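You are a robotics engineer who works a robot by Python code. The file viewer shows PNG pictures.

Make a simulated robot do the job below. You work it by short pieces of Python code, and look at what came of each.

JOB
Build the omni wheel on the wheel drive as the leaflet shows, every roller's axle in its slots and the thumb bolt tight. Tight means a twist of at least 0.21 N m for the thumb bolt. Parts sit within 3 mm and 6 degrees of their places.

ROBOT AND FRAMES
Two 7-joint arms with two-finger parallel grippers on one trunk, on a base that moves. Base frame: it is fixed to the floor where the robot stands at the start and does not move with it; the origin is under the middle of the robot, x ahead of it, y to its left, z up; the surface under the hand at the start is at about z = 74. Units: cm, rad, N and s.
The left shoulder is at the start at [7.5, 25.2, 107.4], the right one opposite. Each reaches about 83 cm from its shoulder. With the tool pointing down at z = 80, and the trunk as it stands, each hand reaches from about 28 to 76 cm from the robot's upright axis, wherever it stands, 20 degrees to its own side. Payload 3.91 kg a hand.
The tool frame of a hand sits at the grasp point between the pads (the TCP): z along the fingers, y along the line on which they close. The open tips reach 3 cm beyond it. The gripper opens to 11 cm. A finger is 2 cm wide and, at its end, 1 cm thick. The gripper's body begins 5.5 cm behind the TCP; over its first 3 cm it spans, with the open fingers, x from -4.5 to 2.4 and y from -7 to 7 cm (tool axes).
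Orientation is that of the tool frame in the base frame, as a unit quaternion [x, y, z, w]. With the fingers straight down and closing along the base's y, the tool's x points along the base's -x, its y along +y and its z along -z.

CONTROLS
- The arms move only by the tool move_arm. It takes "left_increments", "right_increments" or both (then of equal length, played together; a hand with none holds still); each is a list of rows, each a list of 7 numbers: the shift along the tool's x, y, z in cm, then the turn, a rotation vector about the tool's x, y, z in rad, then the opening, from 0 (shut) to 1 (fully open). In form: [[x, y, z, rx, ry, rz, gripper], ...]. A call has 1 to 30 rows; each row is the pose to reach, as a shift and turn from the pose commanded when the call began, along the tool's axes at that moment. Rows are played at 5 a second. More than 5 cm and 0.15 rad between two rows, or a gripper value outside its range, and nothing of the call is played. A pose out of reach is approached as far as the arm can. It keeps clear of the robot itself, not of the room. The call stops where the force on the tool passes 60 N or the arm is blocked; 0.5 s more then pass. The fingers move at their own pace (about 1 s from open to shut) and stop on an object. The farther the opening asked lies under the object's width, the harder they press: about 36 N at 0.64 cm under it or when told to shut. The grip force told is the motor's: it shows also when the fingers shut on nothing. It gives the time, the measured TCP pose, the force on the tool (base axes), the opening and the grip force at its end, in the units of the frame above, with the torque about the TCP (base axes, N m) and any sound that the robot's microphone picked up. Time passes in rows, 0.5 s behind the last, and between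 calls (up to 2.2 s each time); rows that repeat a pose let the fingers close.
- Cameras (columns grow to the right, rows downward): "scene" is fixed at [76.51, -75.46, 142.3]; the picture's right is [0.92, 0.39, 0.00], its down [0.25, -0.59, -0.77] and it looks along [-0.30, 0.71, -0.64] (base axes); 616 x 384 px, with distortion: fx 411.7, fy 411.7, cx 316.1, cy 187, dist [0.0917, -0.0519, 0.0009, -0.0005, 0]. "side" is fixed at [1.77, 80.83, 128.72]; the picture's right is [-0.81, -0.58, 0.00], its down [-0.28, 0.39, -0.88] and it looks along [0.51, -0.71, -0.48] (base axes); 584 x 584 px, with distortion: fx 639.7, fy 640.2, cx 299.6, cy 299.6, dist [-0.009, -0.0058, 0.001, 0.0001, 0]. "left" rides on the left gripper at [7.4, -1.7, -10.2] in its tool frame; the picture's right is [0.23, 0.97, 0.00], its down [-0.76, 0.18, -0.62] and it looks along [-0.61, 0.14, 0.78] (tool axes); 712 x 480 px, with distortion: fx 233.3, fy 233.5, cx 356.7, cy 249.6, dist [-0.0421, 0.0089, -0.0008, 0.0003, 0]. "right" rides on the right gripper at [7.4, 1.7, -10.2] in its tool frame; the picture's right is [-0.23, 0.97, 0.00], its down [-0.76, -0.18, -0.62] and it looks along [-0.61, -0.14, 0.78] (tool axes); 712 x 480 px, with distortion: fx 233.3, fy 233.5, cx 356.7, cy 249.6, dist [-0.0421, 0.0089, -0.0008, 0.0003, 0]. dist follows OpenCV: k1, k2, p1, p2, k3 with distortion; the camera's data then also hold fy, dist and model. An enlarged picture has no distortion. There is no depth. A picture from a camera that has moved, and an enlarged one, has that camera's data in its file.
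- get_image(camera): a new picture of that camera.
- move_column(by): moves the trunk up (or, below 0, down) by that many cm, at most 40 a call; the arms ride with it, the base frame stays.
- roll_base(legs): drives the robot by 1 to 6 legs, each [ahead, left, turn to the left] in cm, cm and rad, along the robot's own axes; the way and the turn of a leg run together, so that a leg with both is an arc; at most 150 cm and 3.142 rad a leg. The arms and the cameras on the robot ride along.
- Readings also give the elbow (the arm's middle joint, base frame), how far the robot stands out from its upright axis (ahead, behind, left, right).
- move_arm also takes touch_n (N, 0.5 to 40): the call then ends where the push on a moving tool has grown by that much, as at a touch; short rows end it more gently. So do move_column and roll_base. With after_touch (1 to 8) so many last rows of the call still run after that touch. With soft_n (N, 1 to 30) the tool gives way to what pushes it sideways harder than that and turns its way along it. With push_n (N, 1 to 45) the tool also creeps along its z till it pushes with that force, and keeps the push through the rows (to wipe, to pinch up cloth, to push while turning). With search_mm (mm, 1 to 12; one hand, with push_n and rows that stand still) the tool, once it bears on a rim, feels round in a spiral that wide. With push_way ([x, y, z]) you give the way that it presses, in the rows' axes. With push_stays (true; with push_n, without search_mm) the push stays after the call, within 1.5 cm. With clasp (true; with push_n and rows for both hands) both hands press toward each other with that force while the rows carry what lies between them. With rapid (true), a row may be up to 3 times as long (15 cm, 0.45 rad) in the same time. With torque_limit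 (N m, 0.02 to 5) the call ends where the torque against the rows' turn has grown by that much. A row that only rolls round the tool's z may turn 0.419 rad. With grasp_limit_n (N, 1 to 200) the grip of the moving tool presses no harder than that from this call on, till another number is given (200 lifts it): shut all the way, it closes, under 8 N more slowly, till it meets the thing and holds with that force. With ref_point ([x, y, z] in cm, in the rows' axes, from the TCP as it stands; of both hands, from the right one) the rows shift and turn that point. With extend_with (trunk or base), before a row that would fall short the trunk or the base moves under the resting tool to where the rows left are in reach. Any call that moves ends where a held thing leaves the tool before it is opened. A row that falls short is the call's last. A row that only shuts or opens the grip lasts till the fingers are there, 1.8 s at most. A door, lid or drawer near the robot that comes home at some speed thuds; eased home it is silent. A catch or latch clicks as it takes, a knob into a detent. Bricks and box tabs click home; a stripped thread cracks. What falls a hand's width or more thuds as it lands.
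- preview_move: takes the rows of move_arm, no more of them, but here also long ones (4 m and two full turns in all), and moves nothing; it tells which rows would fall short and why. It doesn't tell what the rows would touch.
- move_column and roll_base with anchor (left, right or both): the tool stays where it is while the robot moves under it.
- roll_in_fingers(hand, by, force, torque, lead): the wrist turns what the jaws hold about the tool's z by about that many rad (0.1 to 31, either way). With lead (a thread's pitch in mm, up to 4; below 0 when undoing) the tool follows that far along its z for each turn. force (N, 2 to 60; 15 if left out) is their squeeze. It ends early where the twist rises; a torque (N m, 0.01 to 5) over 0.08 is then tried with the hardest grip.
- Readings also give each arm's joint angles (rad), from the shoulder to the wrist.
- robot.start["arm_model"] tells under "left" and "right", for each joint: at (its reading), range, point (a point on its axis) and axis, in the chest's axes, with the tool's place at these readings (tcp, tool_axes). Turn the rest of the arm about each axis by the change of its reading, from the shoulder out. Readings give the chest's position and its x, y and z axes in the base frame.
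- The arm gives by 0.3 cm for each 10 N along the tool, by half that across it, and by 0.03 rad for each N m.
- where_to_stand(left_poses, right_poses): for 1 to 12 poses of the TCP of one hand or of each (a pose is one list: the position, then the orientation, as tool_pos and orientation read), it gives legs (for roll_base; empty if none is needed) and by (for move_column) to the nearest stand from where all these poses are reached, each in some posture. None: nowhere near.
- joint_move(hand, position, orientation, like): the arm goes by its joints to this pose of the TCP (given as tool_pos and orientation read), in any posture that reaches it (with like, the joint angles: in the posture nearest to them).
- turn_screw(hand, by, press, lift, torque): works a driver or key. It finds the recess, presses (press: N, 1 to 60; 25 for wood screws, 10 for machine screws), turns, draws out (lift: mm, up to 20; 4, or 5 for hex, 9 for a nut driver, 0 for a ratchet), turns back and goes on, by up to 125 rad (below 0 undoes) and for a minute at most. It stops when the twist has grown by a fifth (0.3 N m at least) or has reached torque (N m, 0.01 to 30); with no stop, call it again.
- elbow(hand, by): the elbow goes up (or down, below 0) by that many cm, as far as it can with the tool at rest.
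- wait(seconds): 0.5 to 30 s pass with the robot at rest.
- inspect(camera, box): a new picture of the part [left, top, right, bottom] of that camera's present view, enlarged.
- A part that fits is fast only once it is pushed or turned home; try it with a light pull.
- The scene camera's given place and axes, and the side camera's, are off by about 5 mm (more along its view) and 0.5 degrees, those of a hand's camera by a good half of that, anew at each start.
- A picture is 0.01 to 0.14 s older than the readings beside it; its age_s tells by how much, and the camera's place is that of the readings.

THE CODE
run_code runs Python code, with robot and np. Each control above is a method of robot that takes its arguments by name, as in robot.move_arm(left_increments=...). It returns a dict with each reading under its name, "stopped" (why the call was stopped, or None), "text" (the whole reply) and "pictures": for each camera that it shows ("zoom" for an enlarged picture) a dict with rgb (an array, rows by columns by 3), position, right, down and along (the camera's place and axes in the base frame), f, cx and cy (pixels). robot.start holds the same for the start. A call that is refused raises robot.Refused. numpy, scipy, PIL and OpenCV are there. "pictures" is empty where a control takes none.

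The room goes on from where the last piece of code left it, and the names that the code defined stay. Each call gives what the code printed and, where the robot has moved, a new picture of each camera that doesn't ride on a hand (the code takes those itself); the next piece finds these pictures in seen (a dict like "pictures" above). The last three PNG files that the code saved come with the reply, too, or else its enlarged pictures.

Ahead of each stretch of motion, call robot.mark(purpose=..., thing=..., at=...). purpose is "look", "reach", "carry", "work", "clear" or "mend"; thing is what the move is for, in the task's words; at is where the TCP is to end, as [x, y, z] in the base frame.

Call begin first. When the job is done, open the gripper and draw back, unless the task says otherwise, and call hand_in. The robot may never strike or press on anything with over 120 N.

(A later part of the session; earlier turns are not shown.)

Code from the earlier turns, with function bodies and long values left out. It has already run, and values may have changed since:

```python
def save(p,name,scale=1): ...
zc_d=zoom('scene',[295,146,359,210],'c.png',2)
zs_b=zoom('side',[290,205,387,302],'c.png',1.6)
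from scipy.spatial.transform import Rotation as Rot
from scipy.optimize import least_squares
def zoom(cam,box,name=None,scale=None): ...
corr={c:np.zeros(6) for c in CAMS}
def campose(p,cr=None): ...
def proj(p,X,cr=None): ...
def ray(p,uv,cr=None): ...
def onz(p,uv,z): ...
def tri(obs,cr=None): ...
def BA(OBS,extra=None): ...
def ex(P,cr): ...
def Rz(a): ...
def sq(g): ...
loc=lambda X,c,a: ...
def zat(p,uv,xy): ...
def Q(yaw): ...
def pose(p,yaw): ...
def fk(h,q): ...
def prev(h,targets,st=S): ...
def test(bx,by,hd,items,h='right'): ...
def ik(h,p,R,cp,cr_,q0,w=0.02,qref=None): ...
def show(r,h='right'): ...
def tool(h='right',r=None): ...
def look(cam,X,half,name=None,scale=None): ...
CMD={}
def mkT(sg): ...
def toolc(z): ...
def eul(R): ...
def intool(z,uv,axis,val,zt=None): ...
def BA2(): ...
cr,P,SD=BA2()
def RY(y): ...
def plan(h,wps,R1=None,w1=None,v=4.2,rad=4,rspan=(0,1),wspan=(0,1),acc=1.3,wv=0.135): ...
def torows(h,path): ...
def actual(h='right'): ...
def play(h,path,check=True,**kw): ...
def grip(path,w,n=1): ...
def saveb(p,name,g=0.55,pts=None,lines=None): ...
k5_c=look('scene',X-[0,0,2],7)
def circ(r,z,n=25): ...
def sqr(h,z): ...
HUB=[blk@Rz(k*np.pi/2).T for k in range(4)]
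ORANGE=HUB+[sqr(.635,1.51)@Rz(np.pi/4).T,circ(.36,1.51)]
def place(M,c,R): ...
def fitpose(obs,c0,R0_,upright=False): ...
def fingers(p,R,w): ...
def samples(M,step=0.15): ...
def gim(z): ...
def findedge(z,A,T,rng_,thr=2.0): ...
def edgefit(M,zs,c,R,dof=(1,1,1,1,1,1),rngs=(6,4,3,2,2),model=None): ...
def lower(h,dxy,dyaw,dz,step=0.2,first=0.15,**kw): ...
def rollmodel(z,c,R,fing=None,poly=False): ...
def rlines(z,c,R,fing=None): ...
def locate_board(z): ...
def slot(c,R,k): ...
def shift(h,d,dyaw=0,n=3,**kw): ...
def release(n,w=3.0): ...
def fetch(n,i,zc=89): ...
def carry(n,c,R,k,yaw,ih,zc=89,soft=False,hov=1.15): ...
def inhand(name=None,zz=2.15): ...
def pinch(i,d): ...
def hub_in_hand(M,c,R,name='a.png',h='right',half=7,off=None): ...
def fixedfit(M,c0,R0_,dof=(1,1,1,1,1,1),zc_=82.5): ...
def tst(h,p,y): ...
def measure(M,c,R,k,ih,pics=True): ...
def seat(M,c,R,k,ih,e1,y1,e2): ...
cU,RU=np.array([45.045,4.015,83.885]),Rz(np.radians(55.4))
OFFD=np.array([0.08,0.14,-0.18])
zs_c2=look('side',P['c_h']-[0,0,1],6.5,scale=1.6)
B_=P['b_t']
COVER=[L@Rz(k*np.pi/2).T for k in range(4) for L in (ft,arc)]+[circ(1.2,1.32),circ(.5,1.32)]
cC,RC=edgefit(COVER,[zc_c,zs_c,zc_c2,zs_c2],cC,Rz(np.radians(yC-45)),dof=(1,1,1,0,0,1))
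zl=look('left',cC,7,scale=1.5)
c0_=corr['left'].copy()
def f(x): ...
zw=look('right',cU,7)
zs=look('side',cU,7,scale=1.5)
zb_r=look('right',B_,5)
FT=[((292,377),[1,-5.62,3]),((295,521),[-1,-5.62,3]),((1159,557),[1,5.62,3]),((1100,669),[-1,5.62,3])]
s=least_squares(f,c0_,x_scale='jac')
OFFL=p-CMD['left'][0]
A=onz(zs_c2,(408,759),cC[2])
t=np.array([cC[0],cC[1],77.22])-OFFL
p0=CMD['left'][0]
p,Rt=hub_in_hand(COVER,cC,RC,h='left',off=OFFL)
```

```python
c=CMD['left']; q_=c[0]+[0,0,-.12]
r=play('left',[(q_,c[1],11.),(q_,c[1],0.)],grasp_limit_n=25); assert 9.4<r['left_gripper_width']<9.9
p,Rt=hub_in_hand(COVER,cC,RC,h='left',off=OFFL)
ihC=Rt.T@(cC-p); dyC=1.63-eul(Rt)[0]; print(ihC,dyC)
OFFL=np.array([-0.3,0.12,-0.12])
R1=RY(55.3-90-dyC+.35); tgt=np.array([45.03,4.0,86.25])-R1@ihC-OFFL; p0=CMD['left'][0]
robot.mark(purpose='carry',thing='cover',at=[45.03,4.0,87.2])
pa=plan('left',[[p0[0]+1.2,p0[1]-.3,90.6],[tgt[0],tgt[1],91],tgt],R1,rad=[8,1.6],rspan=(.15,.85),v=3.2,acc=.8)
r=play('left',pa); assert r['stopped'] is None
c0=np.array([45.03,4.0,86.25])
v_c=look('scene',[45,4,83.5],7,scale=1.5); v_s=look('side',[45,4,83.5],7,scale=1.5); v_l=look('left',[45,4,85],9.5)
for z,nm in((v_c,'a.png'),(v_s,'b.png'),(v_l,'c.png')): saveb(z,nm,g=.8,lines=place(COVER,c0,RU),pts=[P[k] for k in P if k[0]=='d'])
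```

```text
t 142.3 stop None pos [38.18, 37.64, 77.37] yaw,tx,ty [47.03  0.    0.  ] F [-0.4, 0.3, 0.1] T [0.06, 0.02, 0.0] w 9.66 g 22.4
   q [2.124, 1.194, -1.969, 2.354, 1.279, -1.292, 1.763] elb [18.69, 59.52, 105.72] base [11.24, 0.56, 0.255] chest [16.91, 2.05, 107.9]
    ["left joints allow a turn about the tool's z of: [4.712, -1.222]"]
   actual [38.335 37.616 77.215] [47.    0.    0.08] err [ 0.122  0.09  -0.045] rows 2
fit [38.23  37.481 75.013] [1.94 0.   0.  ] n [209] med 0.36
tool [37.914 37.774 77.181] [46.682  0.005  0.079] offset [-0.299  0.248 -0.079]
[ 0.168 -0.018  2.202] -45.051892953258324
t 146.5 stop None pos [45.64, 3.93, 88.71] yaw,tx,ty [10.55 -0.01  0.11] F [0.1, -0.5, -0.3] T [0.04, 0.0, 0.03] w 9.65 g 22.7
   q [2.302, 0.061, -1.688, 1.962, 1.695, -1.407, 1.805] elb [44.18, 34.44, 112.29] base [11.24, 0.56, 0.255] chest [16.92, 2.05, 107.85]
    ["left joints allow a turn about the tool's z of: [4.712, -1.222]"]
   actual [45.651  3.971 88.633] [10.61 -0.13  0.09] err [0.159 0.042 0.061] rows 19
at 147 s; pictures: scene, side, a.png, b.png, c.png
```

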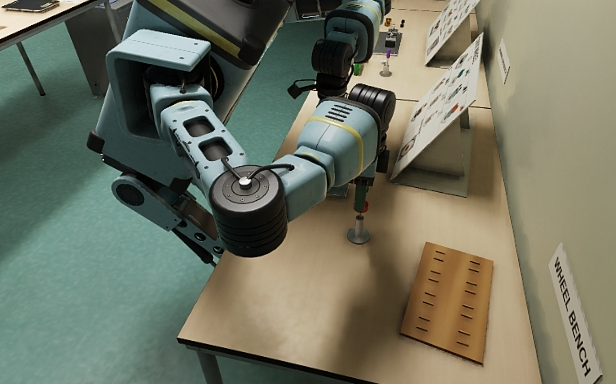

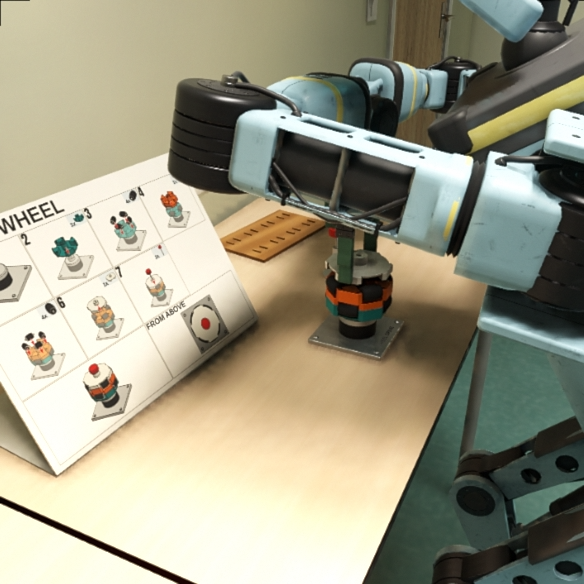

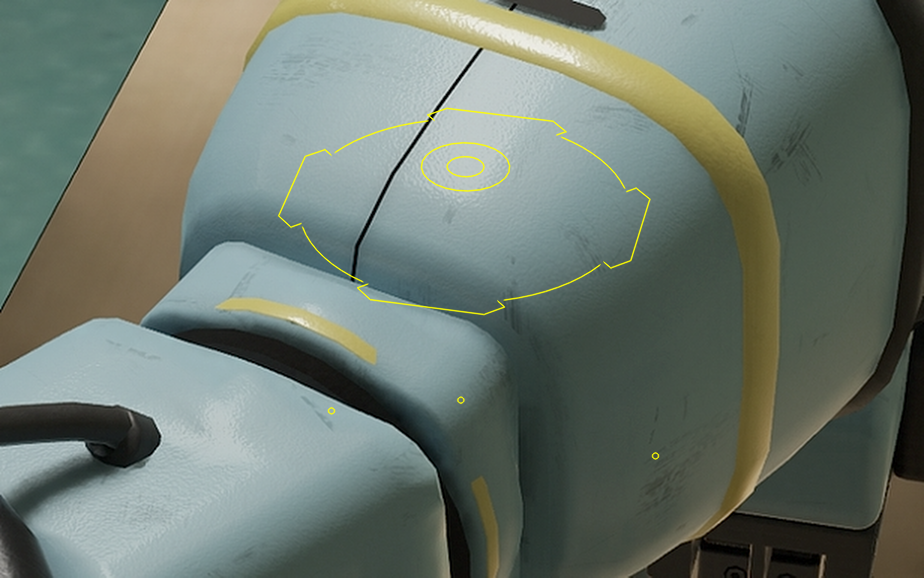

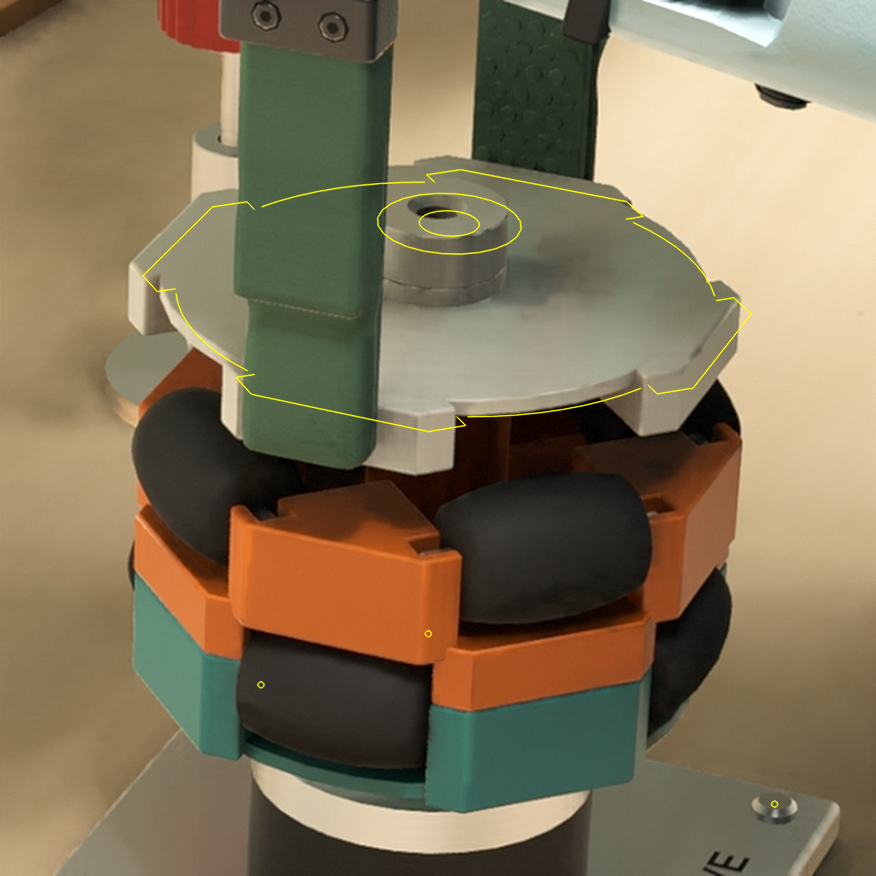

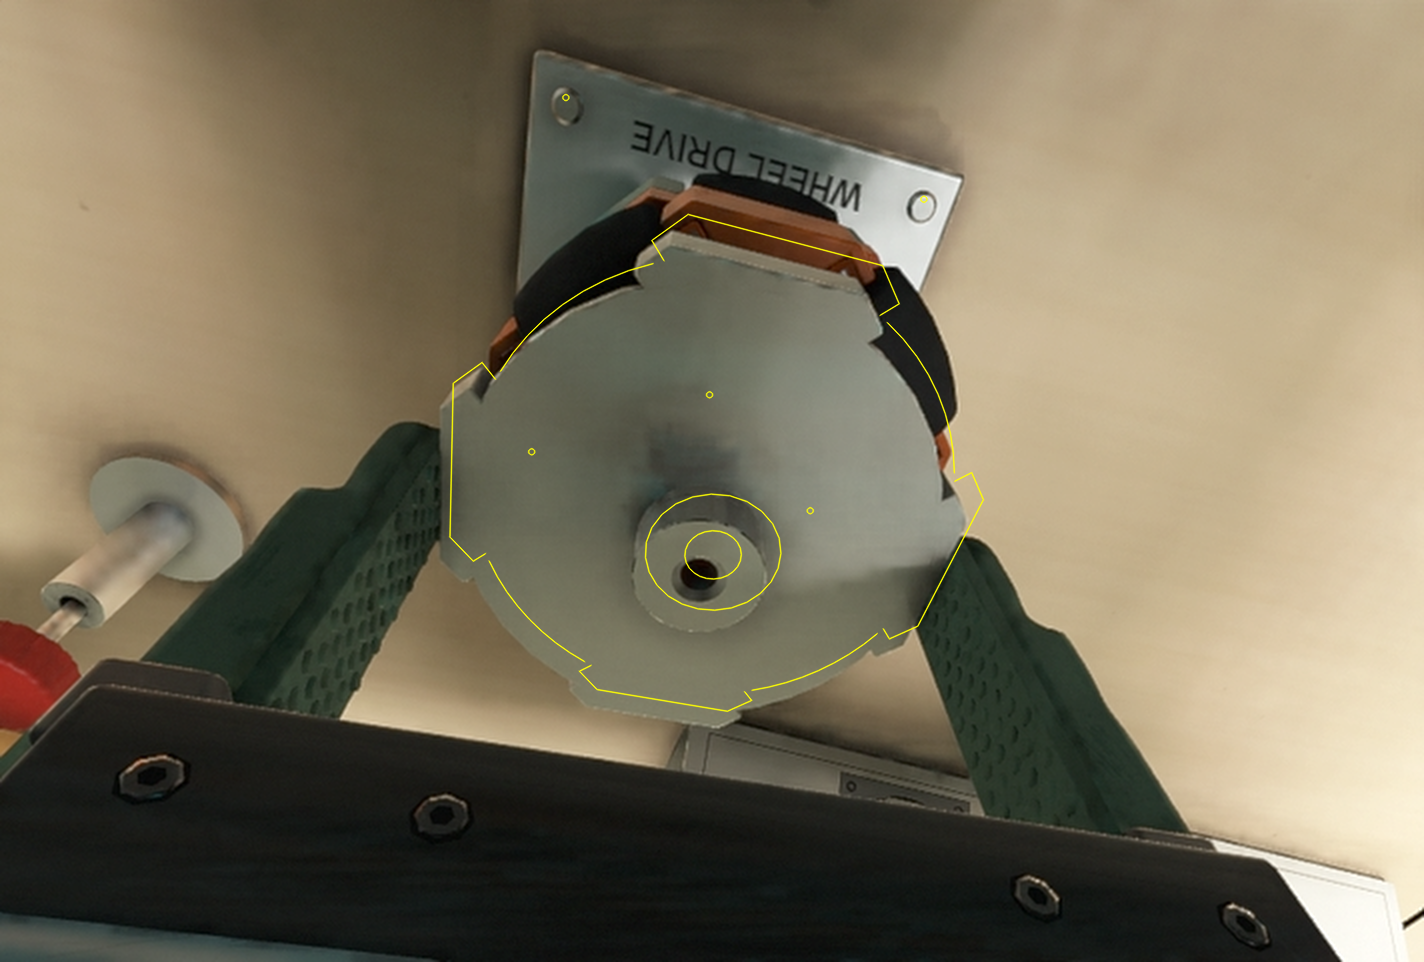

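```python
SCR=[circ(.33,0)+P[k]-P['d_h'] for k in('d_1','d_4')]
def coverpose(v_l,v_s,scr,cs0):
    p,Rt=toolc(v_l)
    cL,RL_=edgefit(COVER,[v_l],p+Rt@ihC,Rz(np.radians(eul(Rt)[0]+dyC+90)),rngs=(6,4,3,2))
    cS,RS_=edgefit(COVER,[v_s],cs0,RL_,dof=(1,0,1,0,0,1),rngs=(10,7,5,3,2))
    us=proj(v_s,cS); C=np.array(v_l['position'])
    def tf(x,X): return C+x[:3]+Rot.from_rotvec(x[3:]).apply(X-C)
    def inv(x,X): return C+Rot.from_rotvec(-x[3:]).apply(X-C-x[:3])
    def f(x): return np.concatenate([(proj(v_s,tf(x,cL))-us)/.7]+[(proj(v_l,inv(x,X))-uv)/1.0 for X,uv in scr]+[x[3:]/.002])
    s=least_squares(f,np.zeros(6),x_scale='jac'); c=tf(s.x,cL); print('d',s.x,'res',s.fun.round(1),'cover',c,'sd',np.sqrt(np.diag(np.linalg.inv(s.jac.T@s.jac)))[:3])
    saveb(v_s,'b.png',g=.8,lines=place(COVER,c,RS_)+place(HUB,cU,RU)); saveb(v_l,'c.png',g=.7,lines=place(COVER,cL,RL_)+[inv(s.x,L) for L in place(HUB,cU,RU)+place(SCR,P['d_h'],np.eye(3))])
    return c,RS_
c,R=coverpose(v_l,v_s,[(P['d_4'],(566,106)),(P['d_1'],(922,207))],c0+[.25,0,.15])
```

```text
fit [45.472  3.915 86.45 ] [55.33 -0.38 -0.25] n [229] med 0.42
fit [45.273  4.    86.476] [56.24 -0.37 -0.25] n [212] med 0.48
d [-0.103 -0.027 -0.021 -0.001  0.003  0.001] res [ 0.7  0.1 -0.3 -0.7  0.2 -0.7 -0.7  1.3  0.3] cover [45.336  3.873 86.408] sd [0.033 0.048 0.021]
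at 147 s; pictures: b.png, c.png
```

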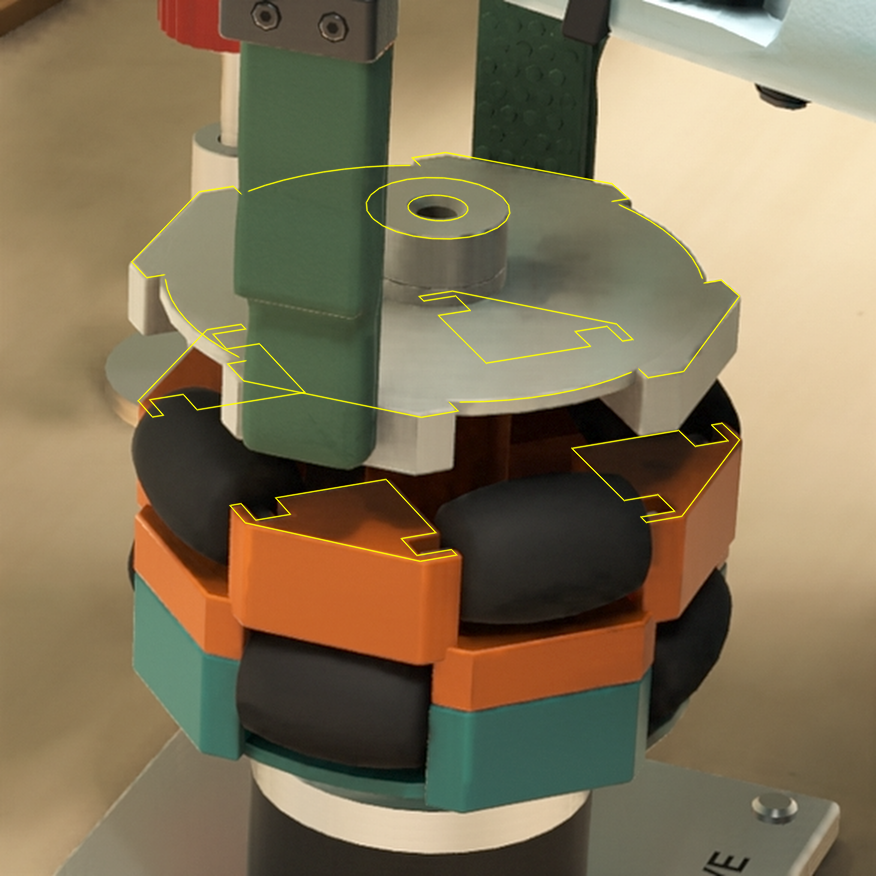

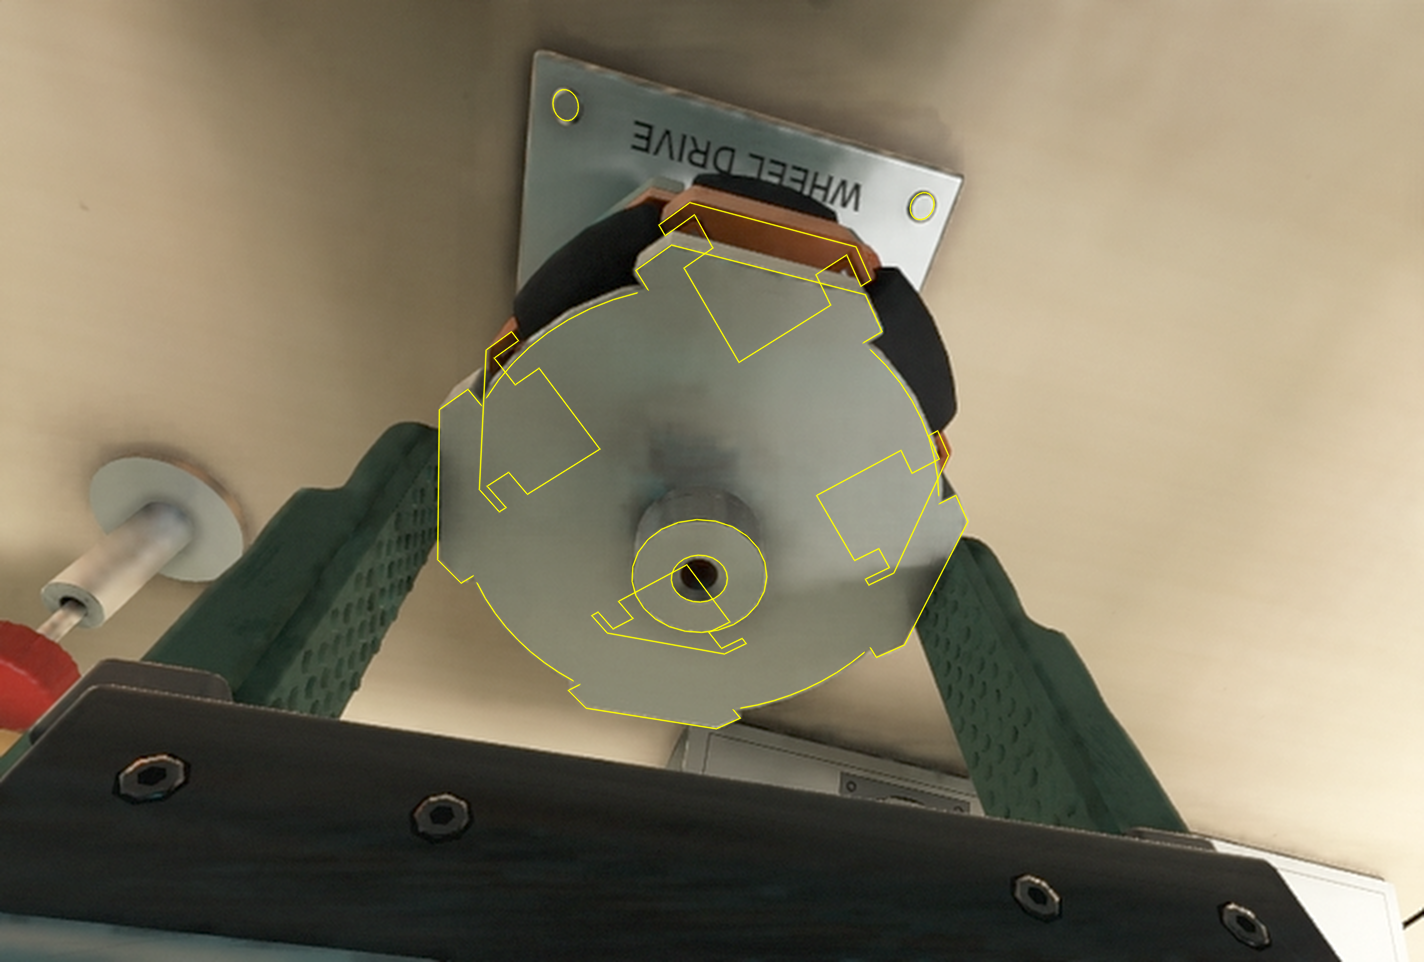

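```python
r=shift('left',[-.27,.1,-.62],-.3,n=3)
v_s=look('side',[45,4,83.5],7,scale=1.5); v_l=look('left',[45,4,85],9.5)
def screws(v_l,d0):
    out=[]
    for k in('d_4','d_1'):
        c,_=edgefit([circ(.41,-.1,33)],[v_l],P[k]-d0,np.eye(3),dof=(1,1,0,0,0,0),rngs=(6,4,3,2)); out.append((P[k],proj(v_l,c)))
    print([o[1] for o in out]); return out
c,R=coverpose(v_l,v_s,screws(v_l,np.array([-.15,-.03,0])),np.array([45.05,3.98,85.79]))
```

```text
t 147.4 stop None pos [45.27, 4.09, 87.98] yaw,tx,ty [10.55 -0.01  0.11] F [0.4, 1.2, -0.5] T [0.03, -0.01, 0.02] w 9.65 g 22.9
   q [2.292, 0.063, -1.698, 1.977, 1.679, -1.398, 1.819] elb [44.18, 34.45, 111.83] base [11.24, 0.56, 0.255] chest [16.93, 2.05, 107.85]
    ["left joints allow a turn about the tool's z of: [4.712, -1.222]"]
   actual [45.314  4.047 87.94 ] [10.52 -0.08  0.21] err [ 0.092  0.018 -0.012] rows 3
fit [41.118 -1.772 74.91 ] [0. 0. 0.] n [32] med 0.49
fit [39.397  8.092 74.909] [0. 0. 0.] n [26] med 0.13
[array([567.375, 100.663]), array([922.293, 200.953])]
fit [45.127  3.989 85.755] [55.2  -0.36 -0.07] n [230] med 0.45
fit [44.968  3.98  85.681] [55.85 -0.36 -0.08] n [209] med 0.52
d [-0.121 -0.02  -0.06  -0.002  0.003  0.002] res [ 0.8  0.  -0.9 -0.2  0.7 -1.3 -0.8  1.3  0.8] cover [44.969  3.959 85.672] sd [0.033 0.047 0.021]
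at 147 s; pictures: scene, side, b.png, c.png
```

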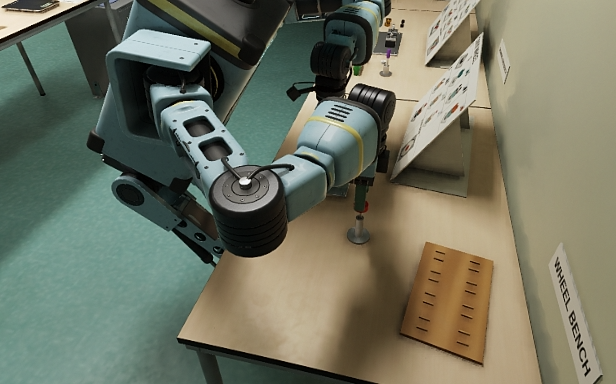

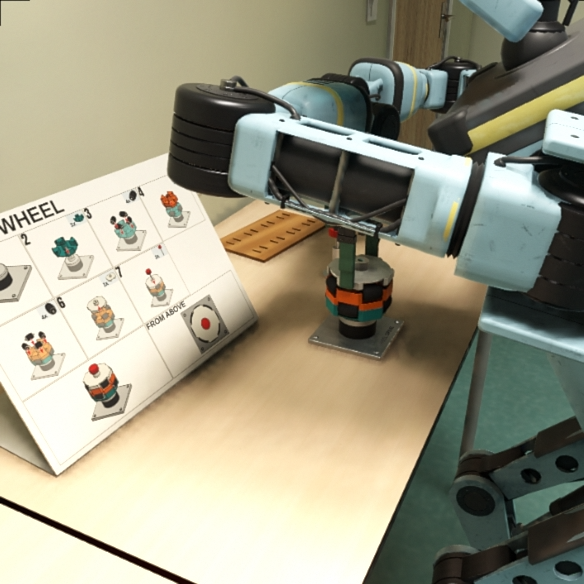

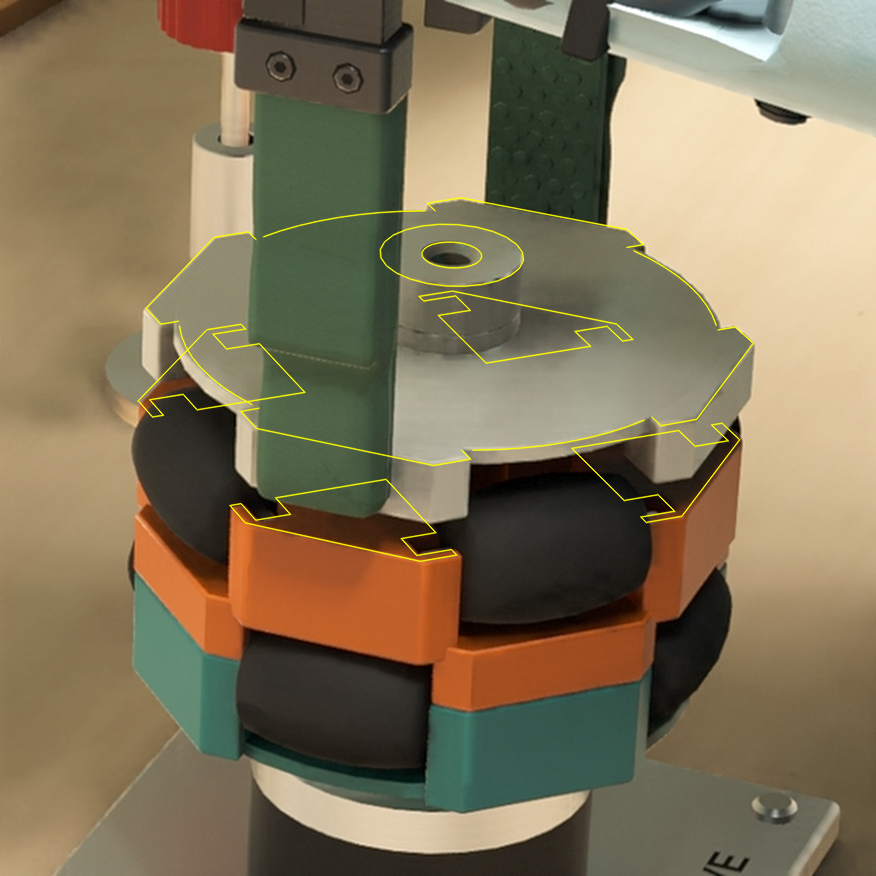

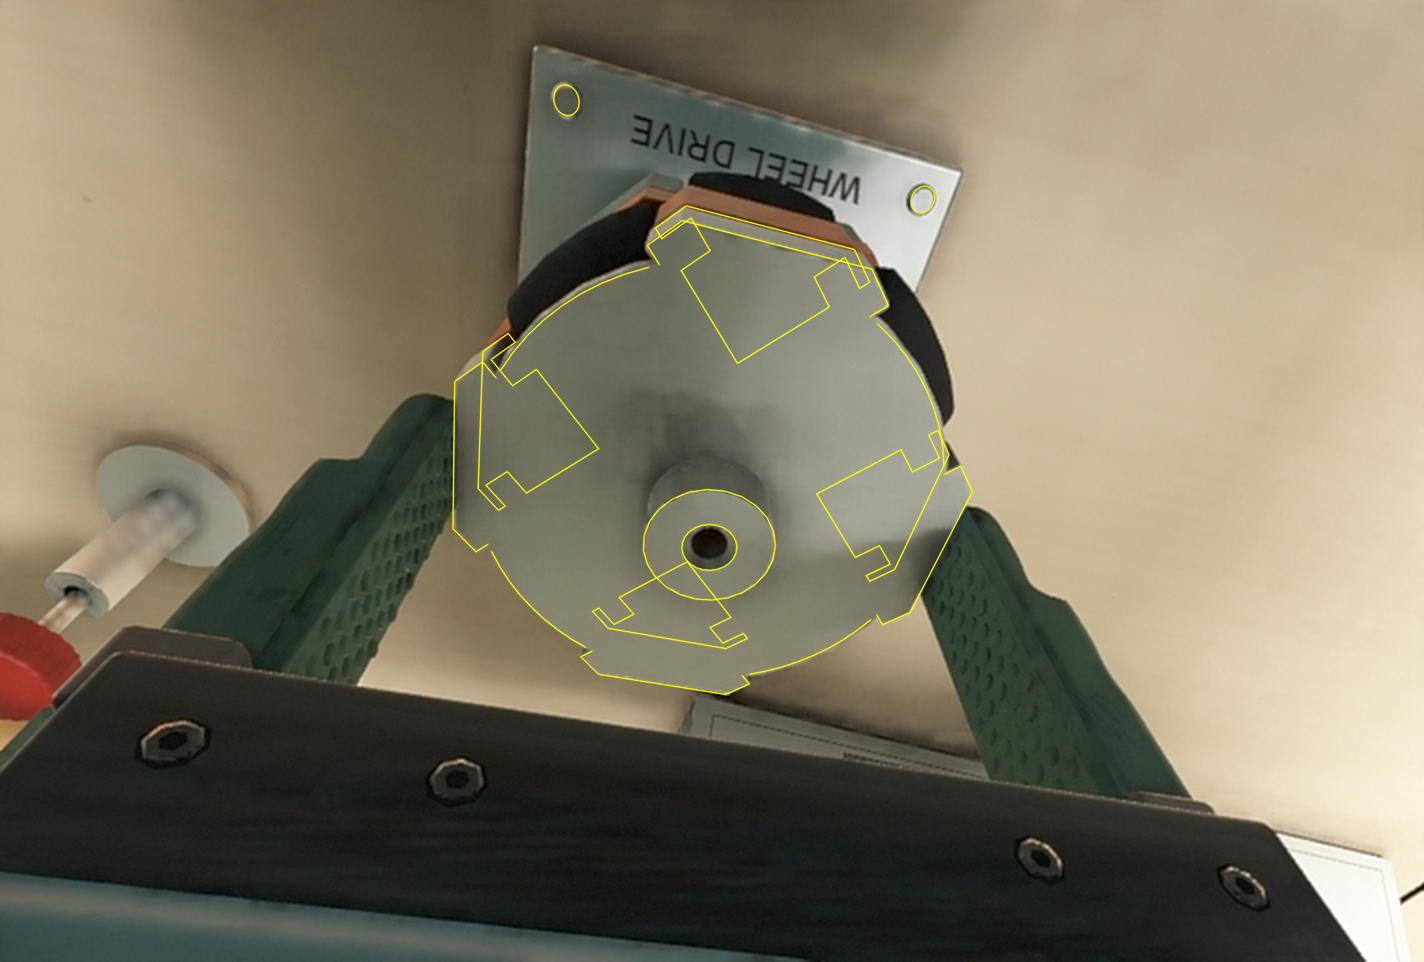

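```python
r=lower('left',[.04,.025],0,.78,step=.2,first=.05,touch_n=9)
v_s=look('side',[45,4,83.5],7,scale=1.8); v_l=look('left',[45,4,85],9.5)
c,R=coverpose(v_l,v_s,screws(v_l,np.array([-.15,-.03,0])),np.array([45.02,3.99,r['left_tool_pos'][2]-2.3]))
saveb(v_s,'a.png',g=.8)
```

```text
t 148.7 stop None pos [45.25, 4.24, 87.45] yaw,tx,ty [10.67  0.    0.  ] F [-0.4, 0.1, 5.5] T [0.03, 0.01, 0.0] w 9.65 g 23.0
   q [2.281, 0.063, -1.71, 1.979, 1.662, -1.391, 1.822] elb [44.58, 34.49, 111.68] base [11.24, 0.57, 0.255] chest [16.9, 2.05, 107.86]
    ["left joints allow a turn about the tool's z of: [4.712, -1.222]"]
   actual [45.311  4.131 87.296] [10.68 -0.06  0.01] err [0.05  0.077 0.124] rows 5
fit [41.172 -1.794 74.91 ] [0. 0. 0.] n [25] med 0.16
fit [39.409  8.086 74.909] [0. 0. 0.] n [31] med 0.2
[array([568.788, 100.252]), array([920.303, 198.94 ])]
fit [45.13   4.082 85.113] [55.65  0.02 -0.18] n [236] med 0.49
fit [44.997  3.99  85.01 ] [55.82  0.02 -0.18] n [192] med 0.68
d [-0.143 -0.005 -0.037 -0.002  0.003  0.   ] res [ 0.9  0.1 -0.2 -0.9  0.  -1.1 -0.8  1.5  0.2] cover [44.948  4.059 85.05 ] sd [0.032 0.046 0.02 ]
at 149 s; pictures: scene, side, b.png, c.png, a.png
```

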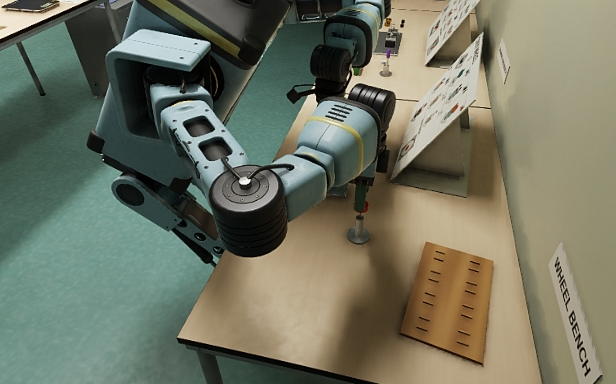

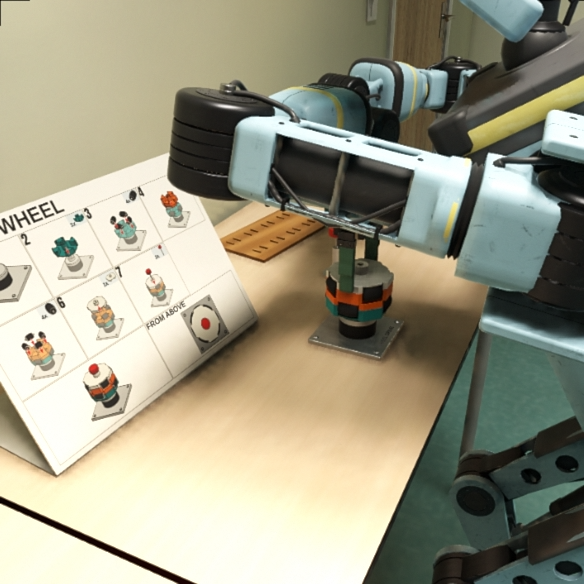

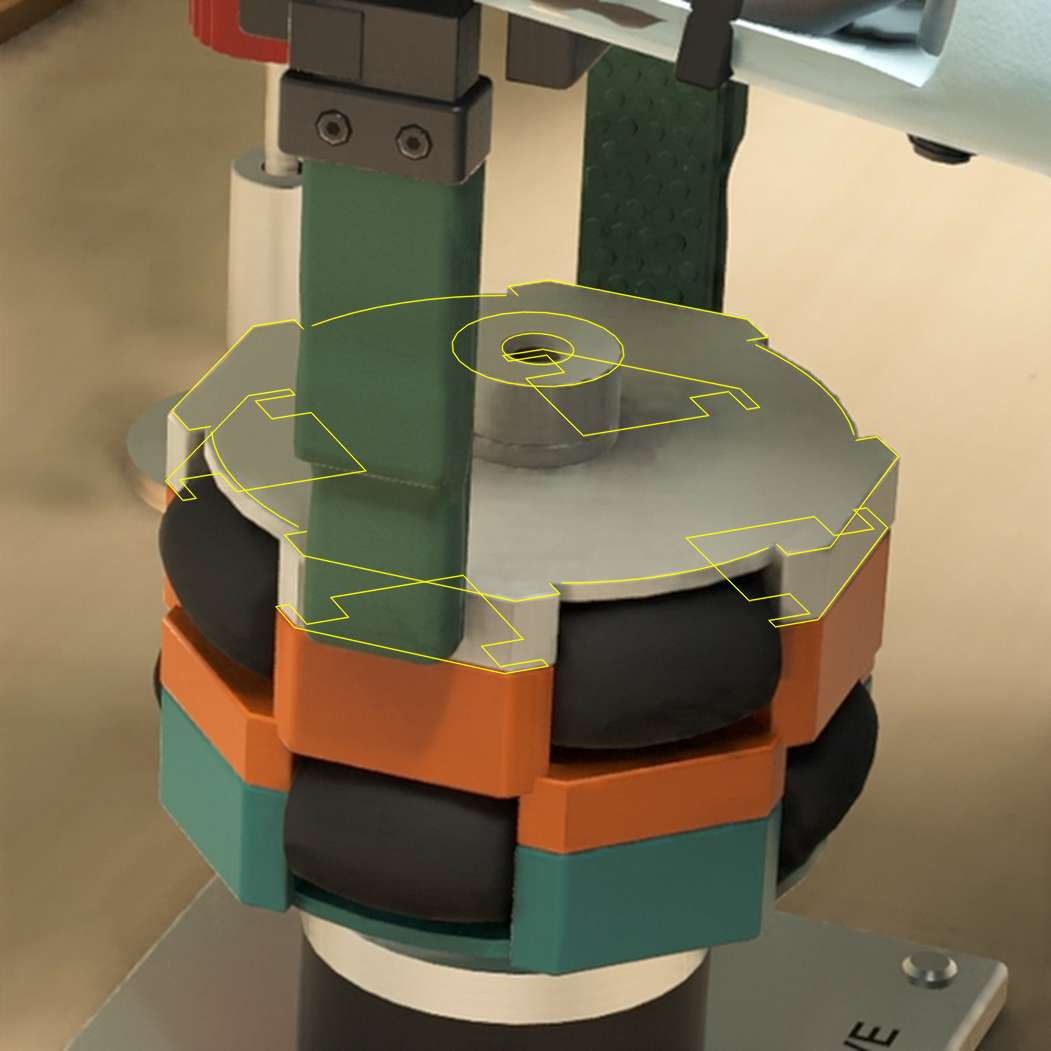

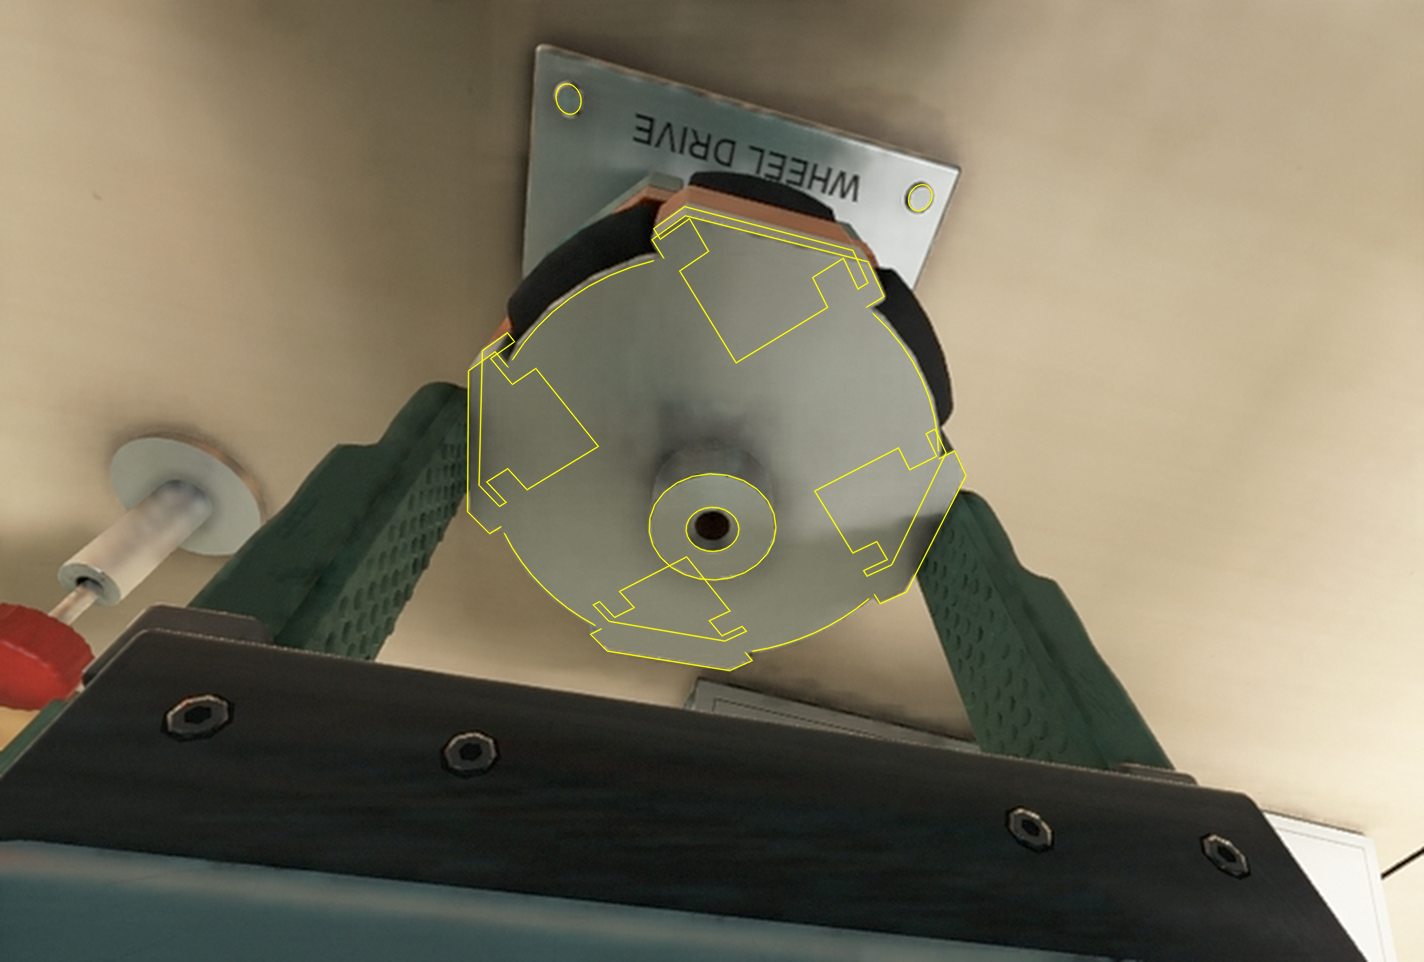

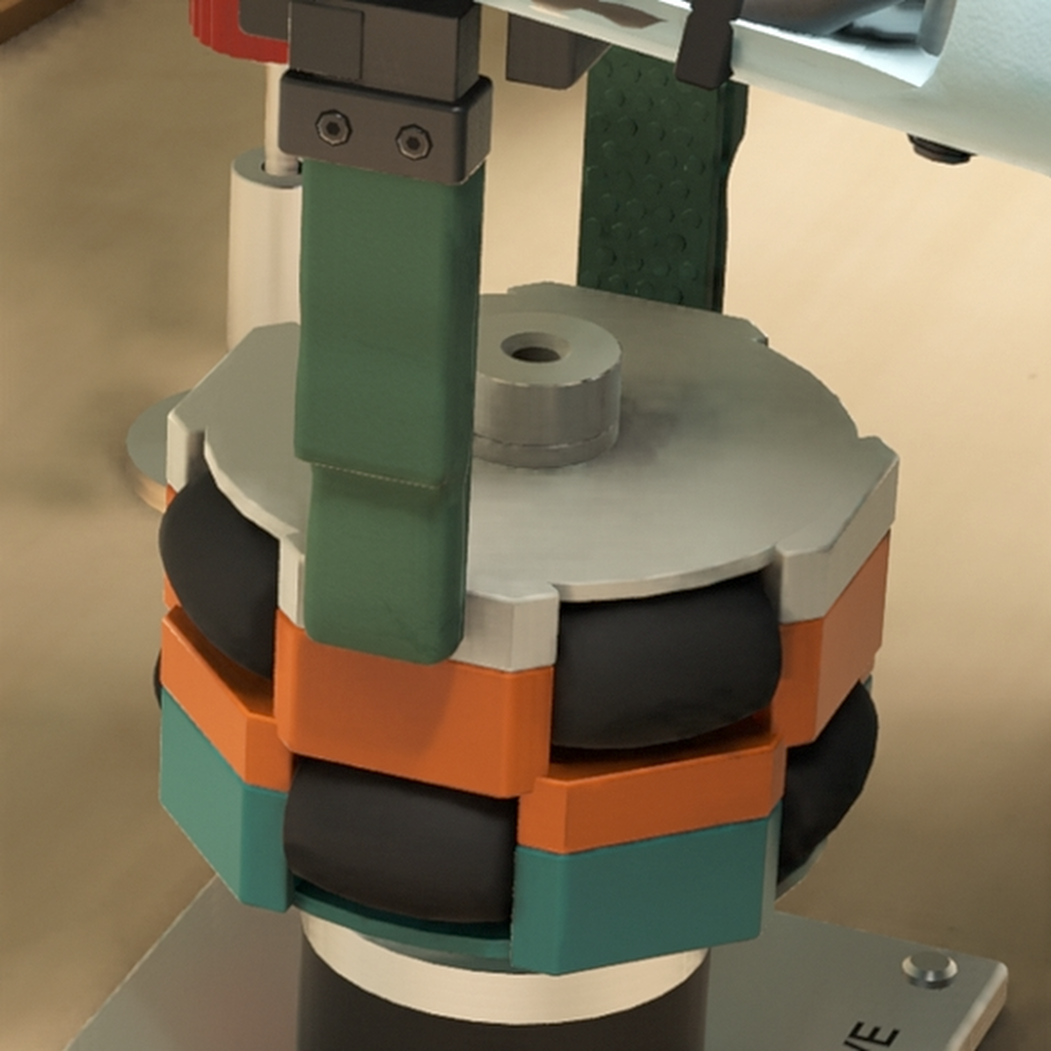

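```python
c=CMD['left']; robot.mark(purpose='clear',thing='cover',at=[53.0,29.0,102.0])
r=play('left',[(c[0],c[1],11.)],check=False); p0=CMD['left'][0]
r=play('left',plan('left',[[p0[0],p0[1],94],[53,29,102]],rad=3,v=3.5,acc=.9))
v_s=look('side',[45,4,83.5],7,scale=1.5); cV,RV=edgefit(COVER,[v_s],np.array([44.98,4.02,85.04]),RU,dof=(1,1,0,0,0,1)); saveb(v_s,'a.png',g=.8,lines=place(COVER,cV,RV))
A=onz(zs_b,(456,251),B_[2]); print('head r',np.linalg.norm(onz(zs_b,(372,228),B_[2]-.1)-onz(zs_b,(541,228),B_[2]-.1))/2,'bottom',zat(zs_b,(456,317),A))
print('holder top',zat(zs_b,(455,407),B_),'base',zat(zs_b,(447,657),B_),'shaft',np.linalg.norm(zat(zs_b,(439,360),B_)-zat(zs_b,(468,360),B_)))
b_s=look('side',B_-[0,0,2],7,scale=2); b_c=look('scene',B_-[0,0,2],7); b_r=look('right',B_-[0,0,2],6)
HEAD=[circ(1.52,0,49)]
cB,_=edgefit(HEAD,[zs_b,zc_d,k5_c],B_,np.eye(3),dof=(1,1,1,0,0,0),rngs=(4,3,2))
cH,_=edgefit([circ(.87,0,33)],[zs_b,k5_c],zat(zs_b,(455,407),B_),np.eye(3),dof=(1,1,1,0,0,0),rngs=(5,3,2))
cBr,_=edgefit(HEAD,[b_r],B_,np.eye(3),dof=(1,1,1,0,0,0),rngs=(8,5,3,2))
p,Rt=toolc(b_r); print('tool',p-(cBr-cB),'offset',p-(cBr-cB)-CMD['right'][0])
saveb(b_s,'b.png',lines=place(HEAD,cB,np.eye(3))+[circ(.87,0)+cH]+fingers(CMD['right'][0]+OFFD,*CMD['right'][1:])); saveb(b_c,'c.png',lines=place(HEAD,cB,np.eye(3))+[circ(.87,0)+cH]+fingers(CMD['right'][0]+OFFD,*CMD['right'][1:]))
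```

```text
t 149.7 stop None pos [45.25, 4.24, 87.45] yaw,tx,ty [10.55 -0.01  0.11] F [-0.1, 0.8, -0.4] T [0.01, 0.02, 0.01] w 11.0 g 0.0
   q [2.281, 0.063, -1.71, 1.979, 1.663, -1.393, 1.82] elb [44.58, 34.49, 111.68] base [11.24, 0.56, 0.255] chest [16.92, 2.05, 107.85]
    ["left joints allow a turn about the tool's z of: [4.712, -1.222]"]
   actual [45.31   4.139 87.297] [10.66 -0.05  0.08] err [0.048 0.085 0.125] rows 1
t 153.0 stop None pos [53.03, 29.11, 102.02] yaw,tx,ty [10.55 -0.01  0.11] F [-0.5, -0.6, -0.3] T [-0.04, -0.05, 0.03] w 11.0 g 0.0
   q [2.435, 0.681, -1.527, 1.847, 1.869, -1.731, 1.117] elb [33.04, 51.78, 115.57] base [11.24, 0.56, 0.255] chest [16.92, 2.01, 107.82]
    ["left joints allow a turn about the tool's z of: [4.189, -1.92]"]
   actual [ 53.017  29.06  101.909] [10.61 -0.01  0.17] err [ 0.017  0.06  -0.091] rows 14
fit [44.981  4.14  85.04 ] [56.54  0.    0.  ] n [178] med 0.48
head r 1.601959962795669 bottom [ 58.249 -10.403  82.257]
holder top [ 58.983 -11.665  79.751] base [ 58.968 -11.674  74.378] shaft 0.5551671675956911
fit [ 59.05  -11.605  83.629] [0. 0. 0.] n [35, 35, 29] med 0.41
fit [ 59.07  -11.818  79.664] [0. 0. 0.] n [30, 31] med 0.34
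fit [ 58.764 -11.57   84.136] [0. 0. 0.] n [45] med 0.63
tool [ 59.384 -11.779  87.412] offset [ 0.398 -0.027 -0.565]
at 153 s; pictures: scene, side, a.png, b.png, c.png
```

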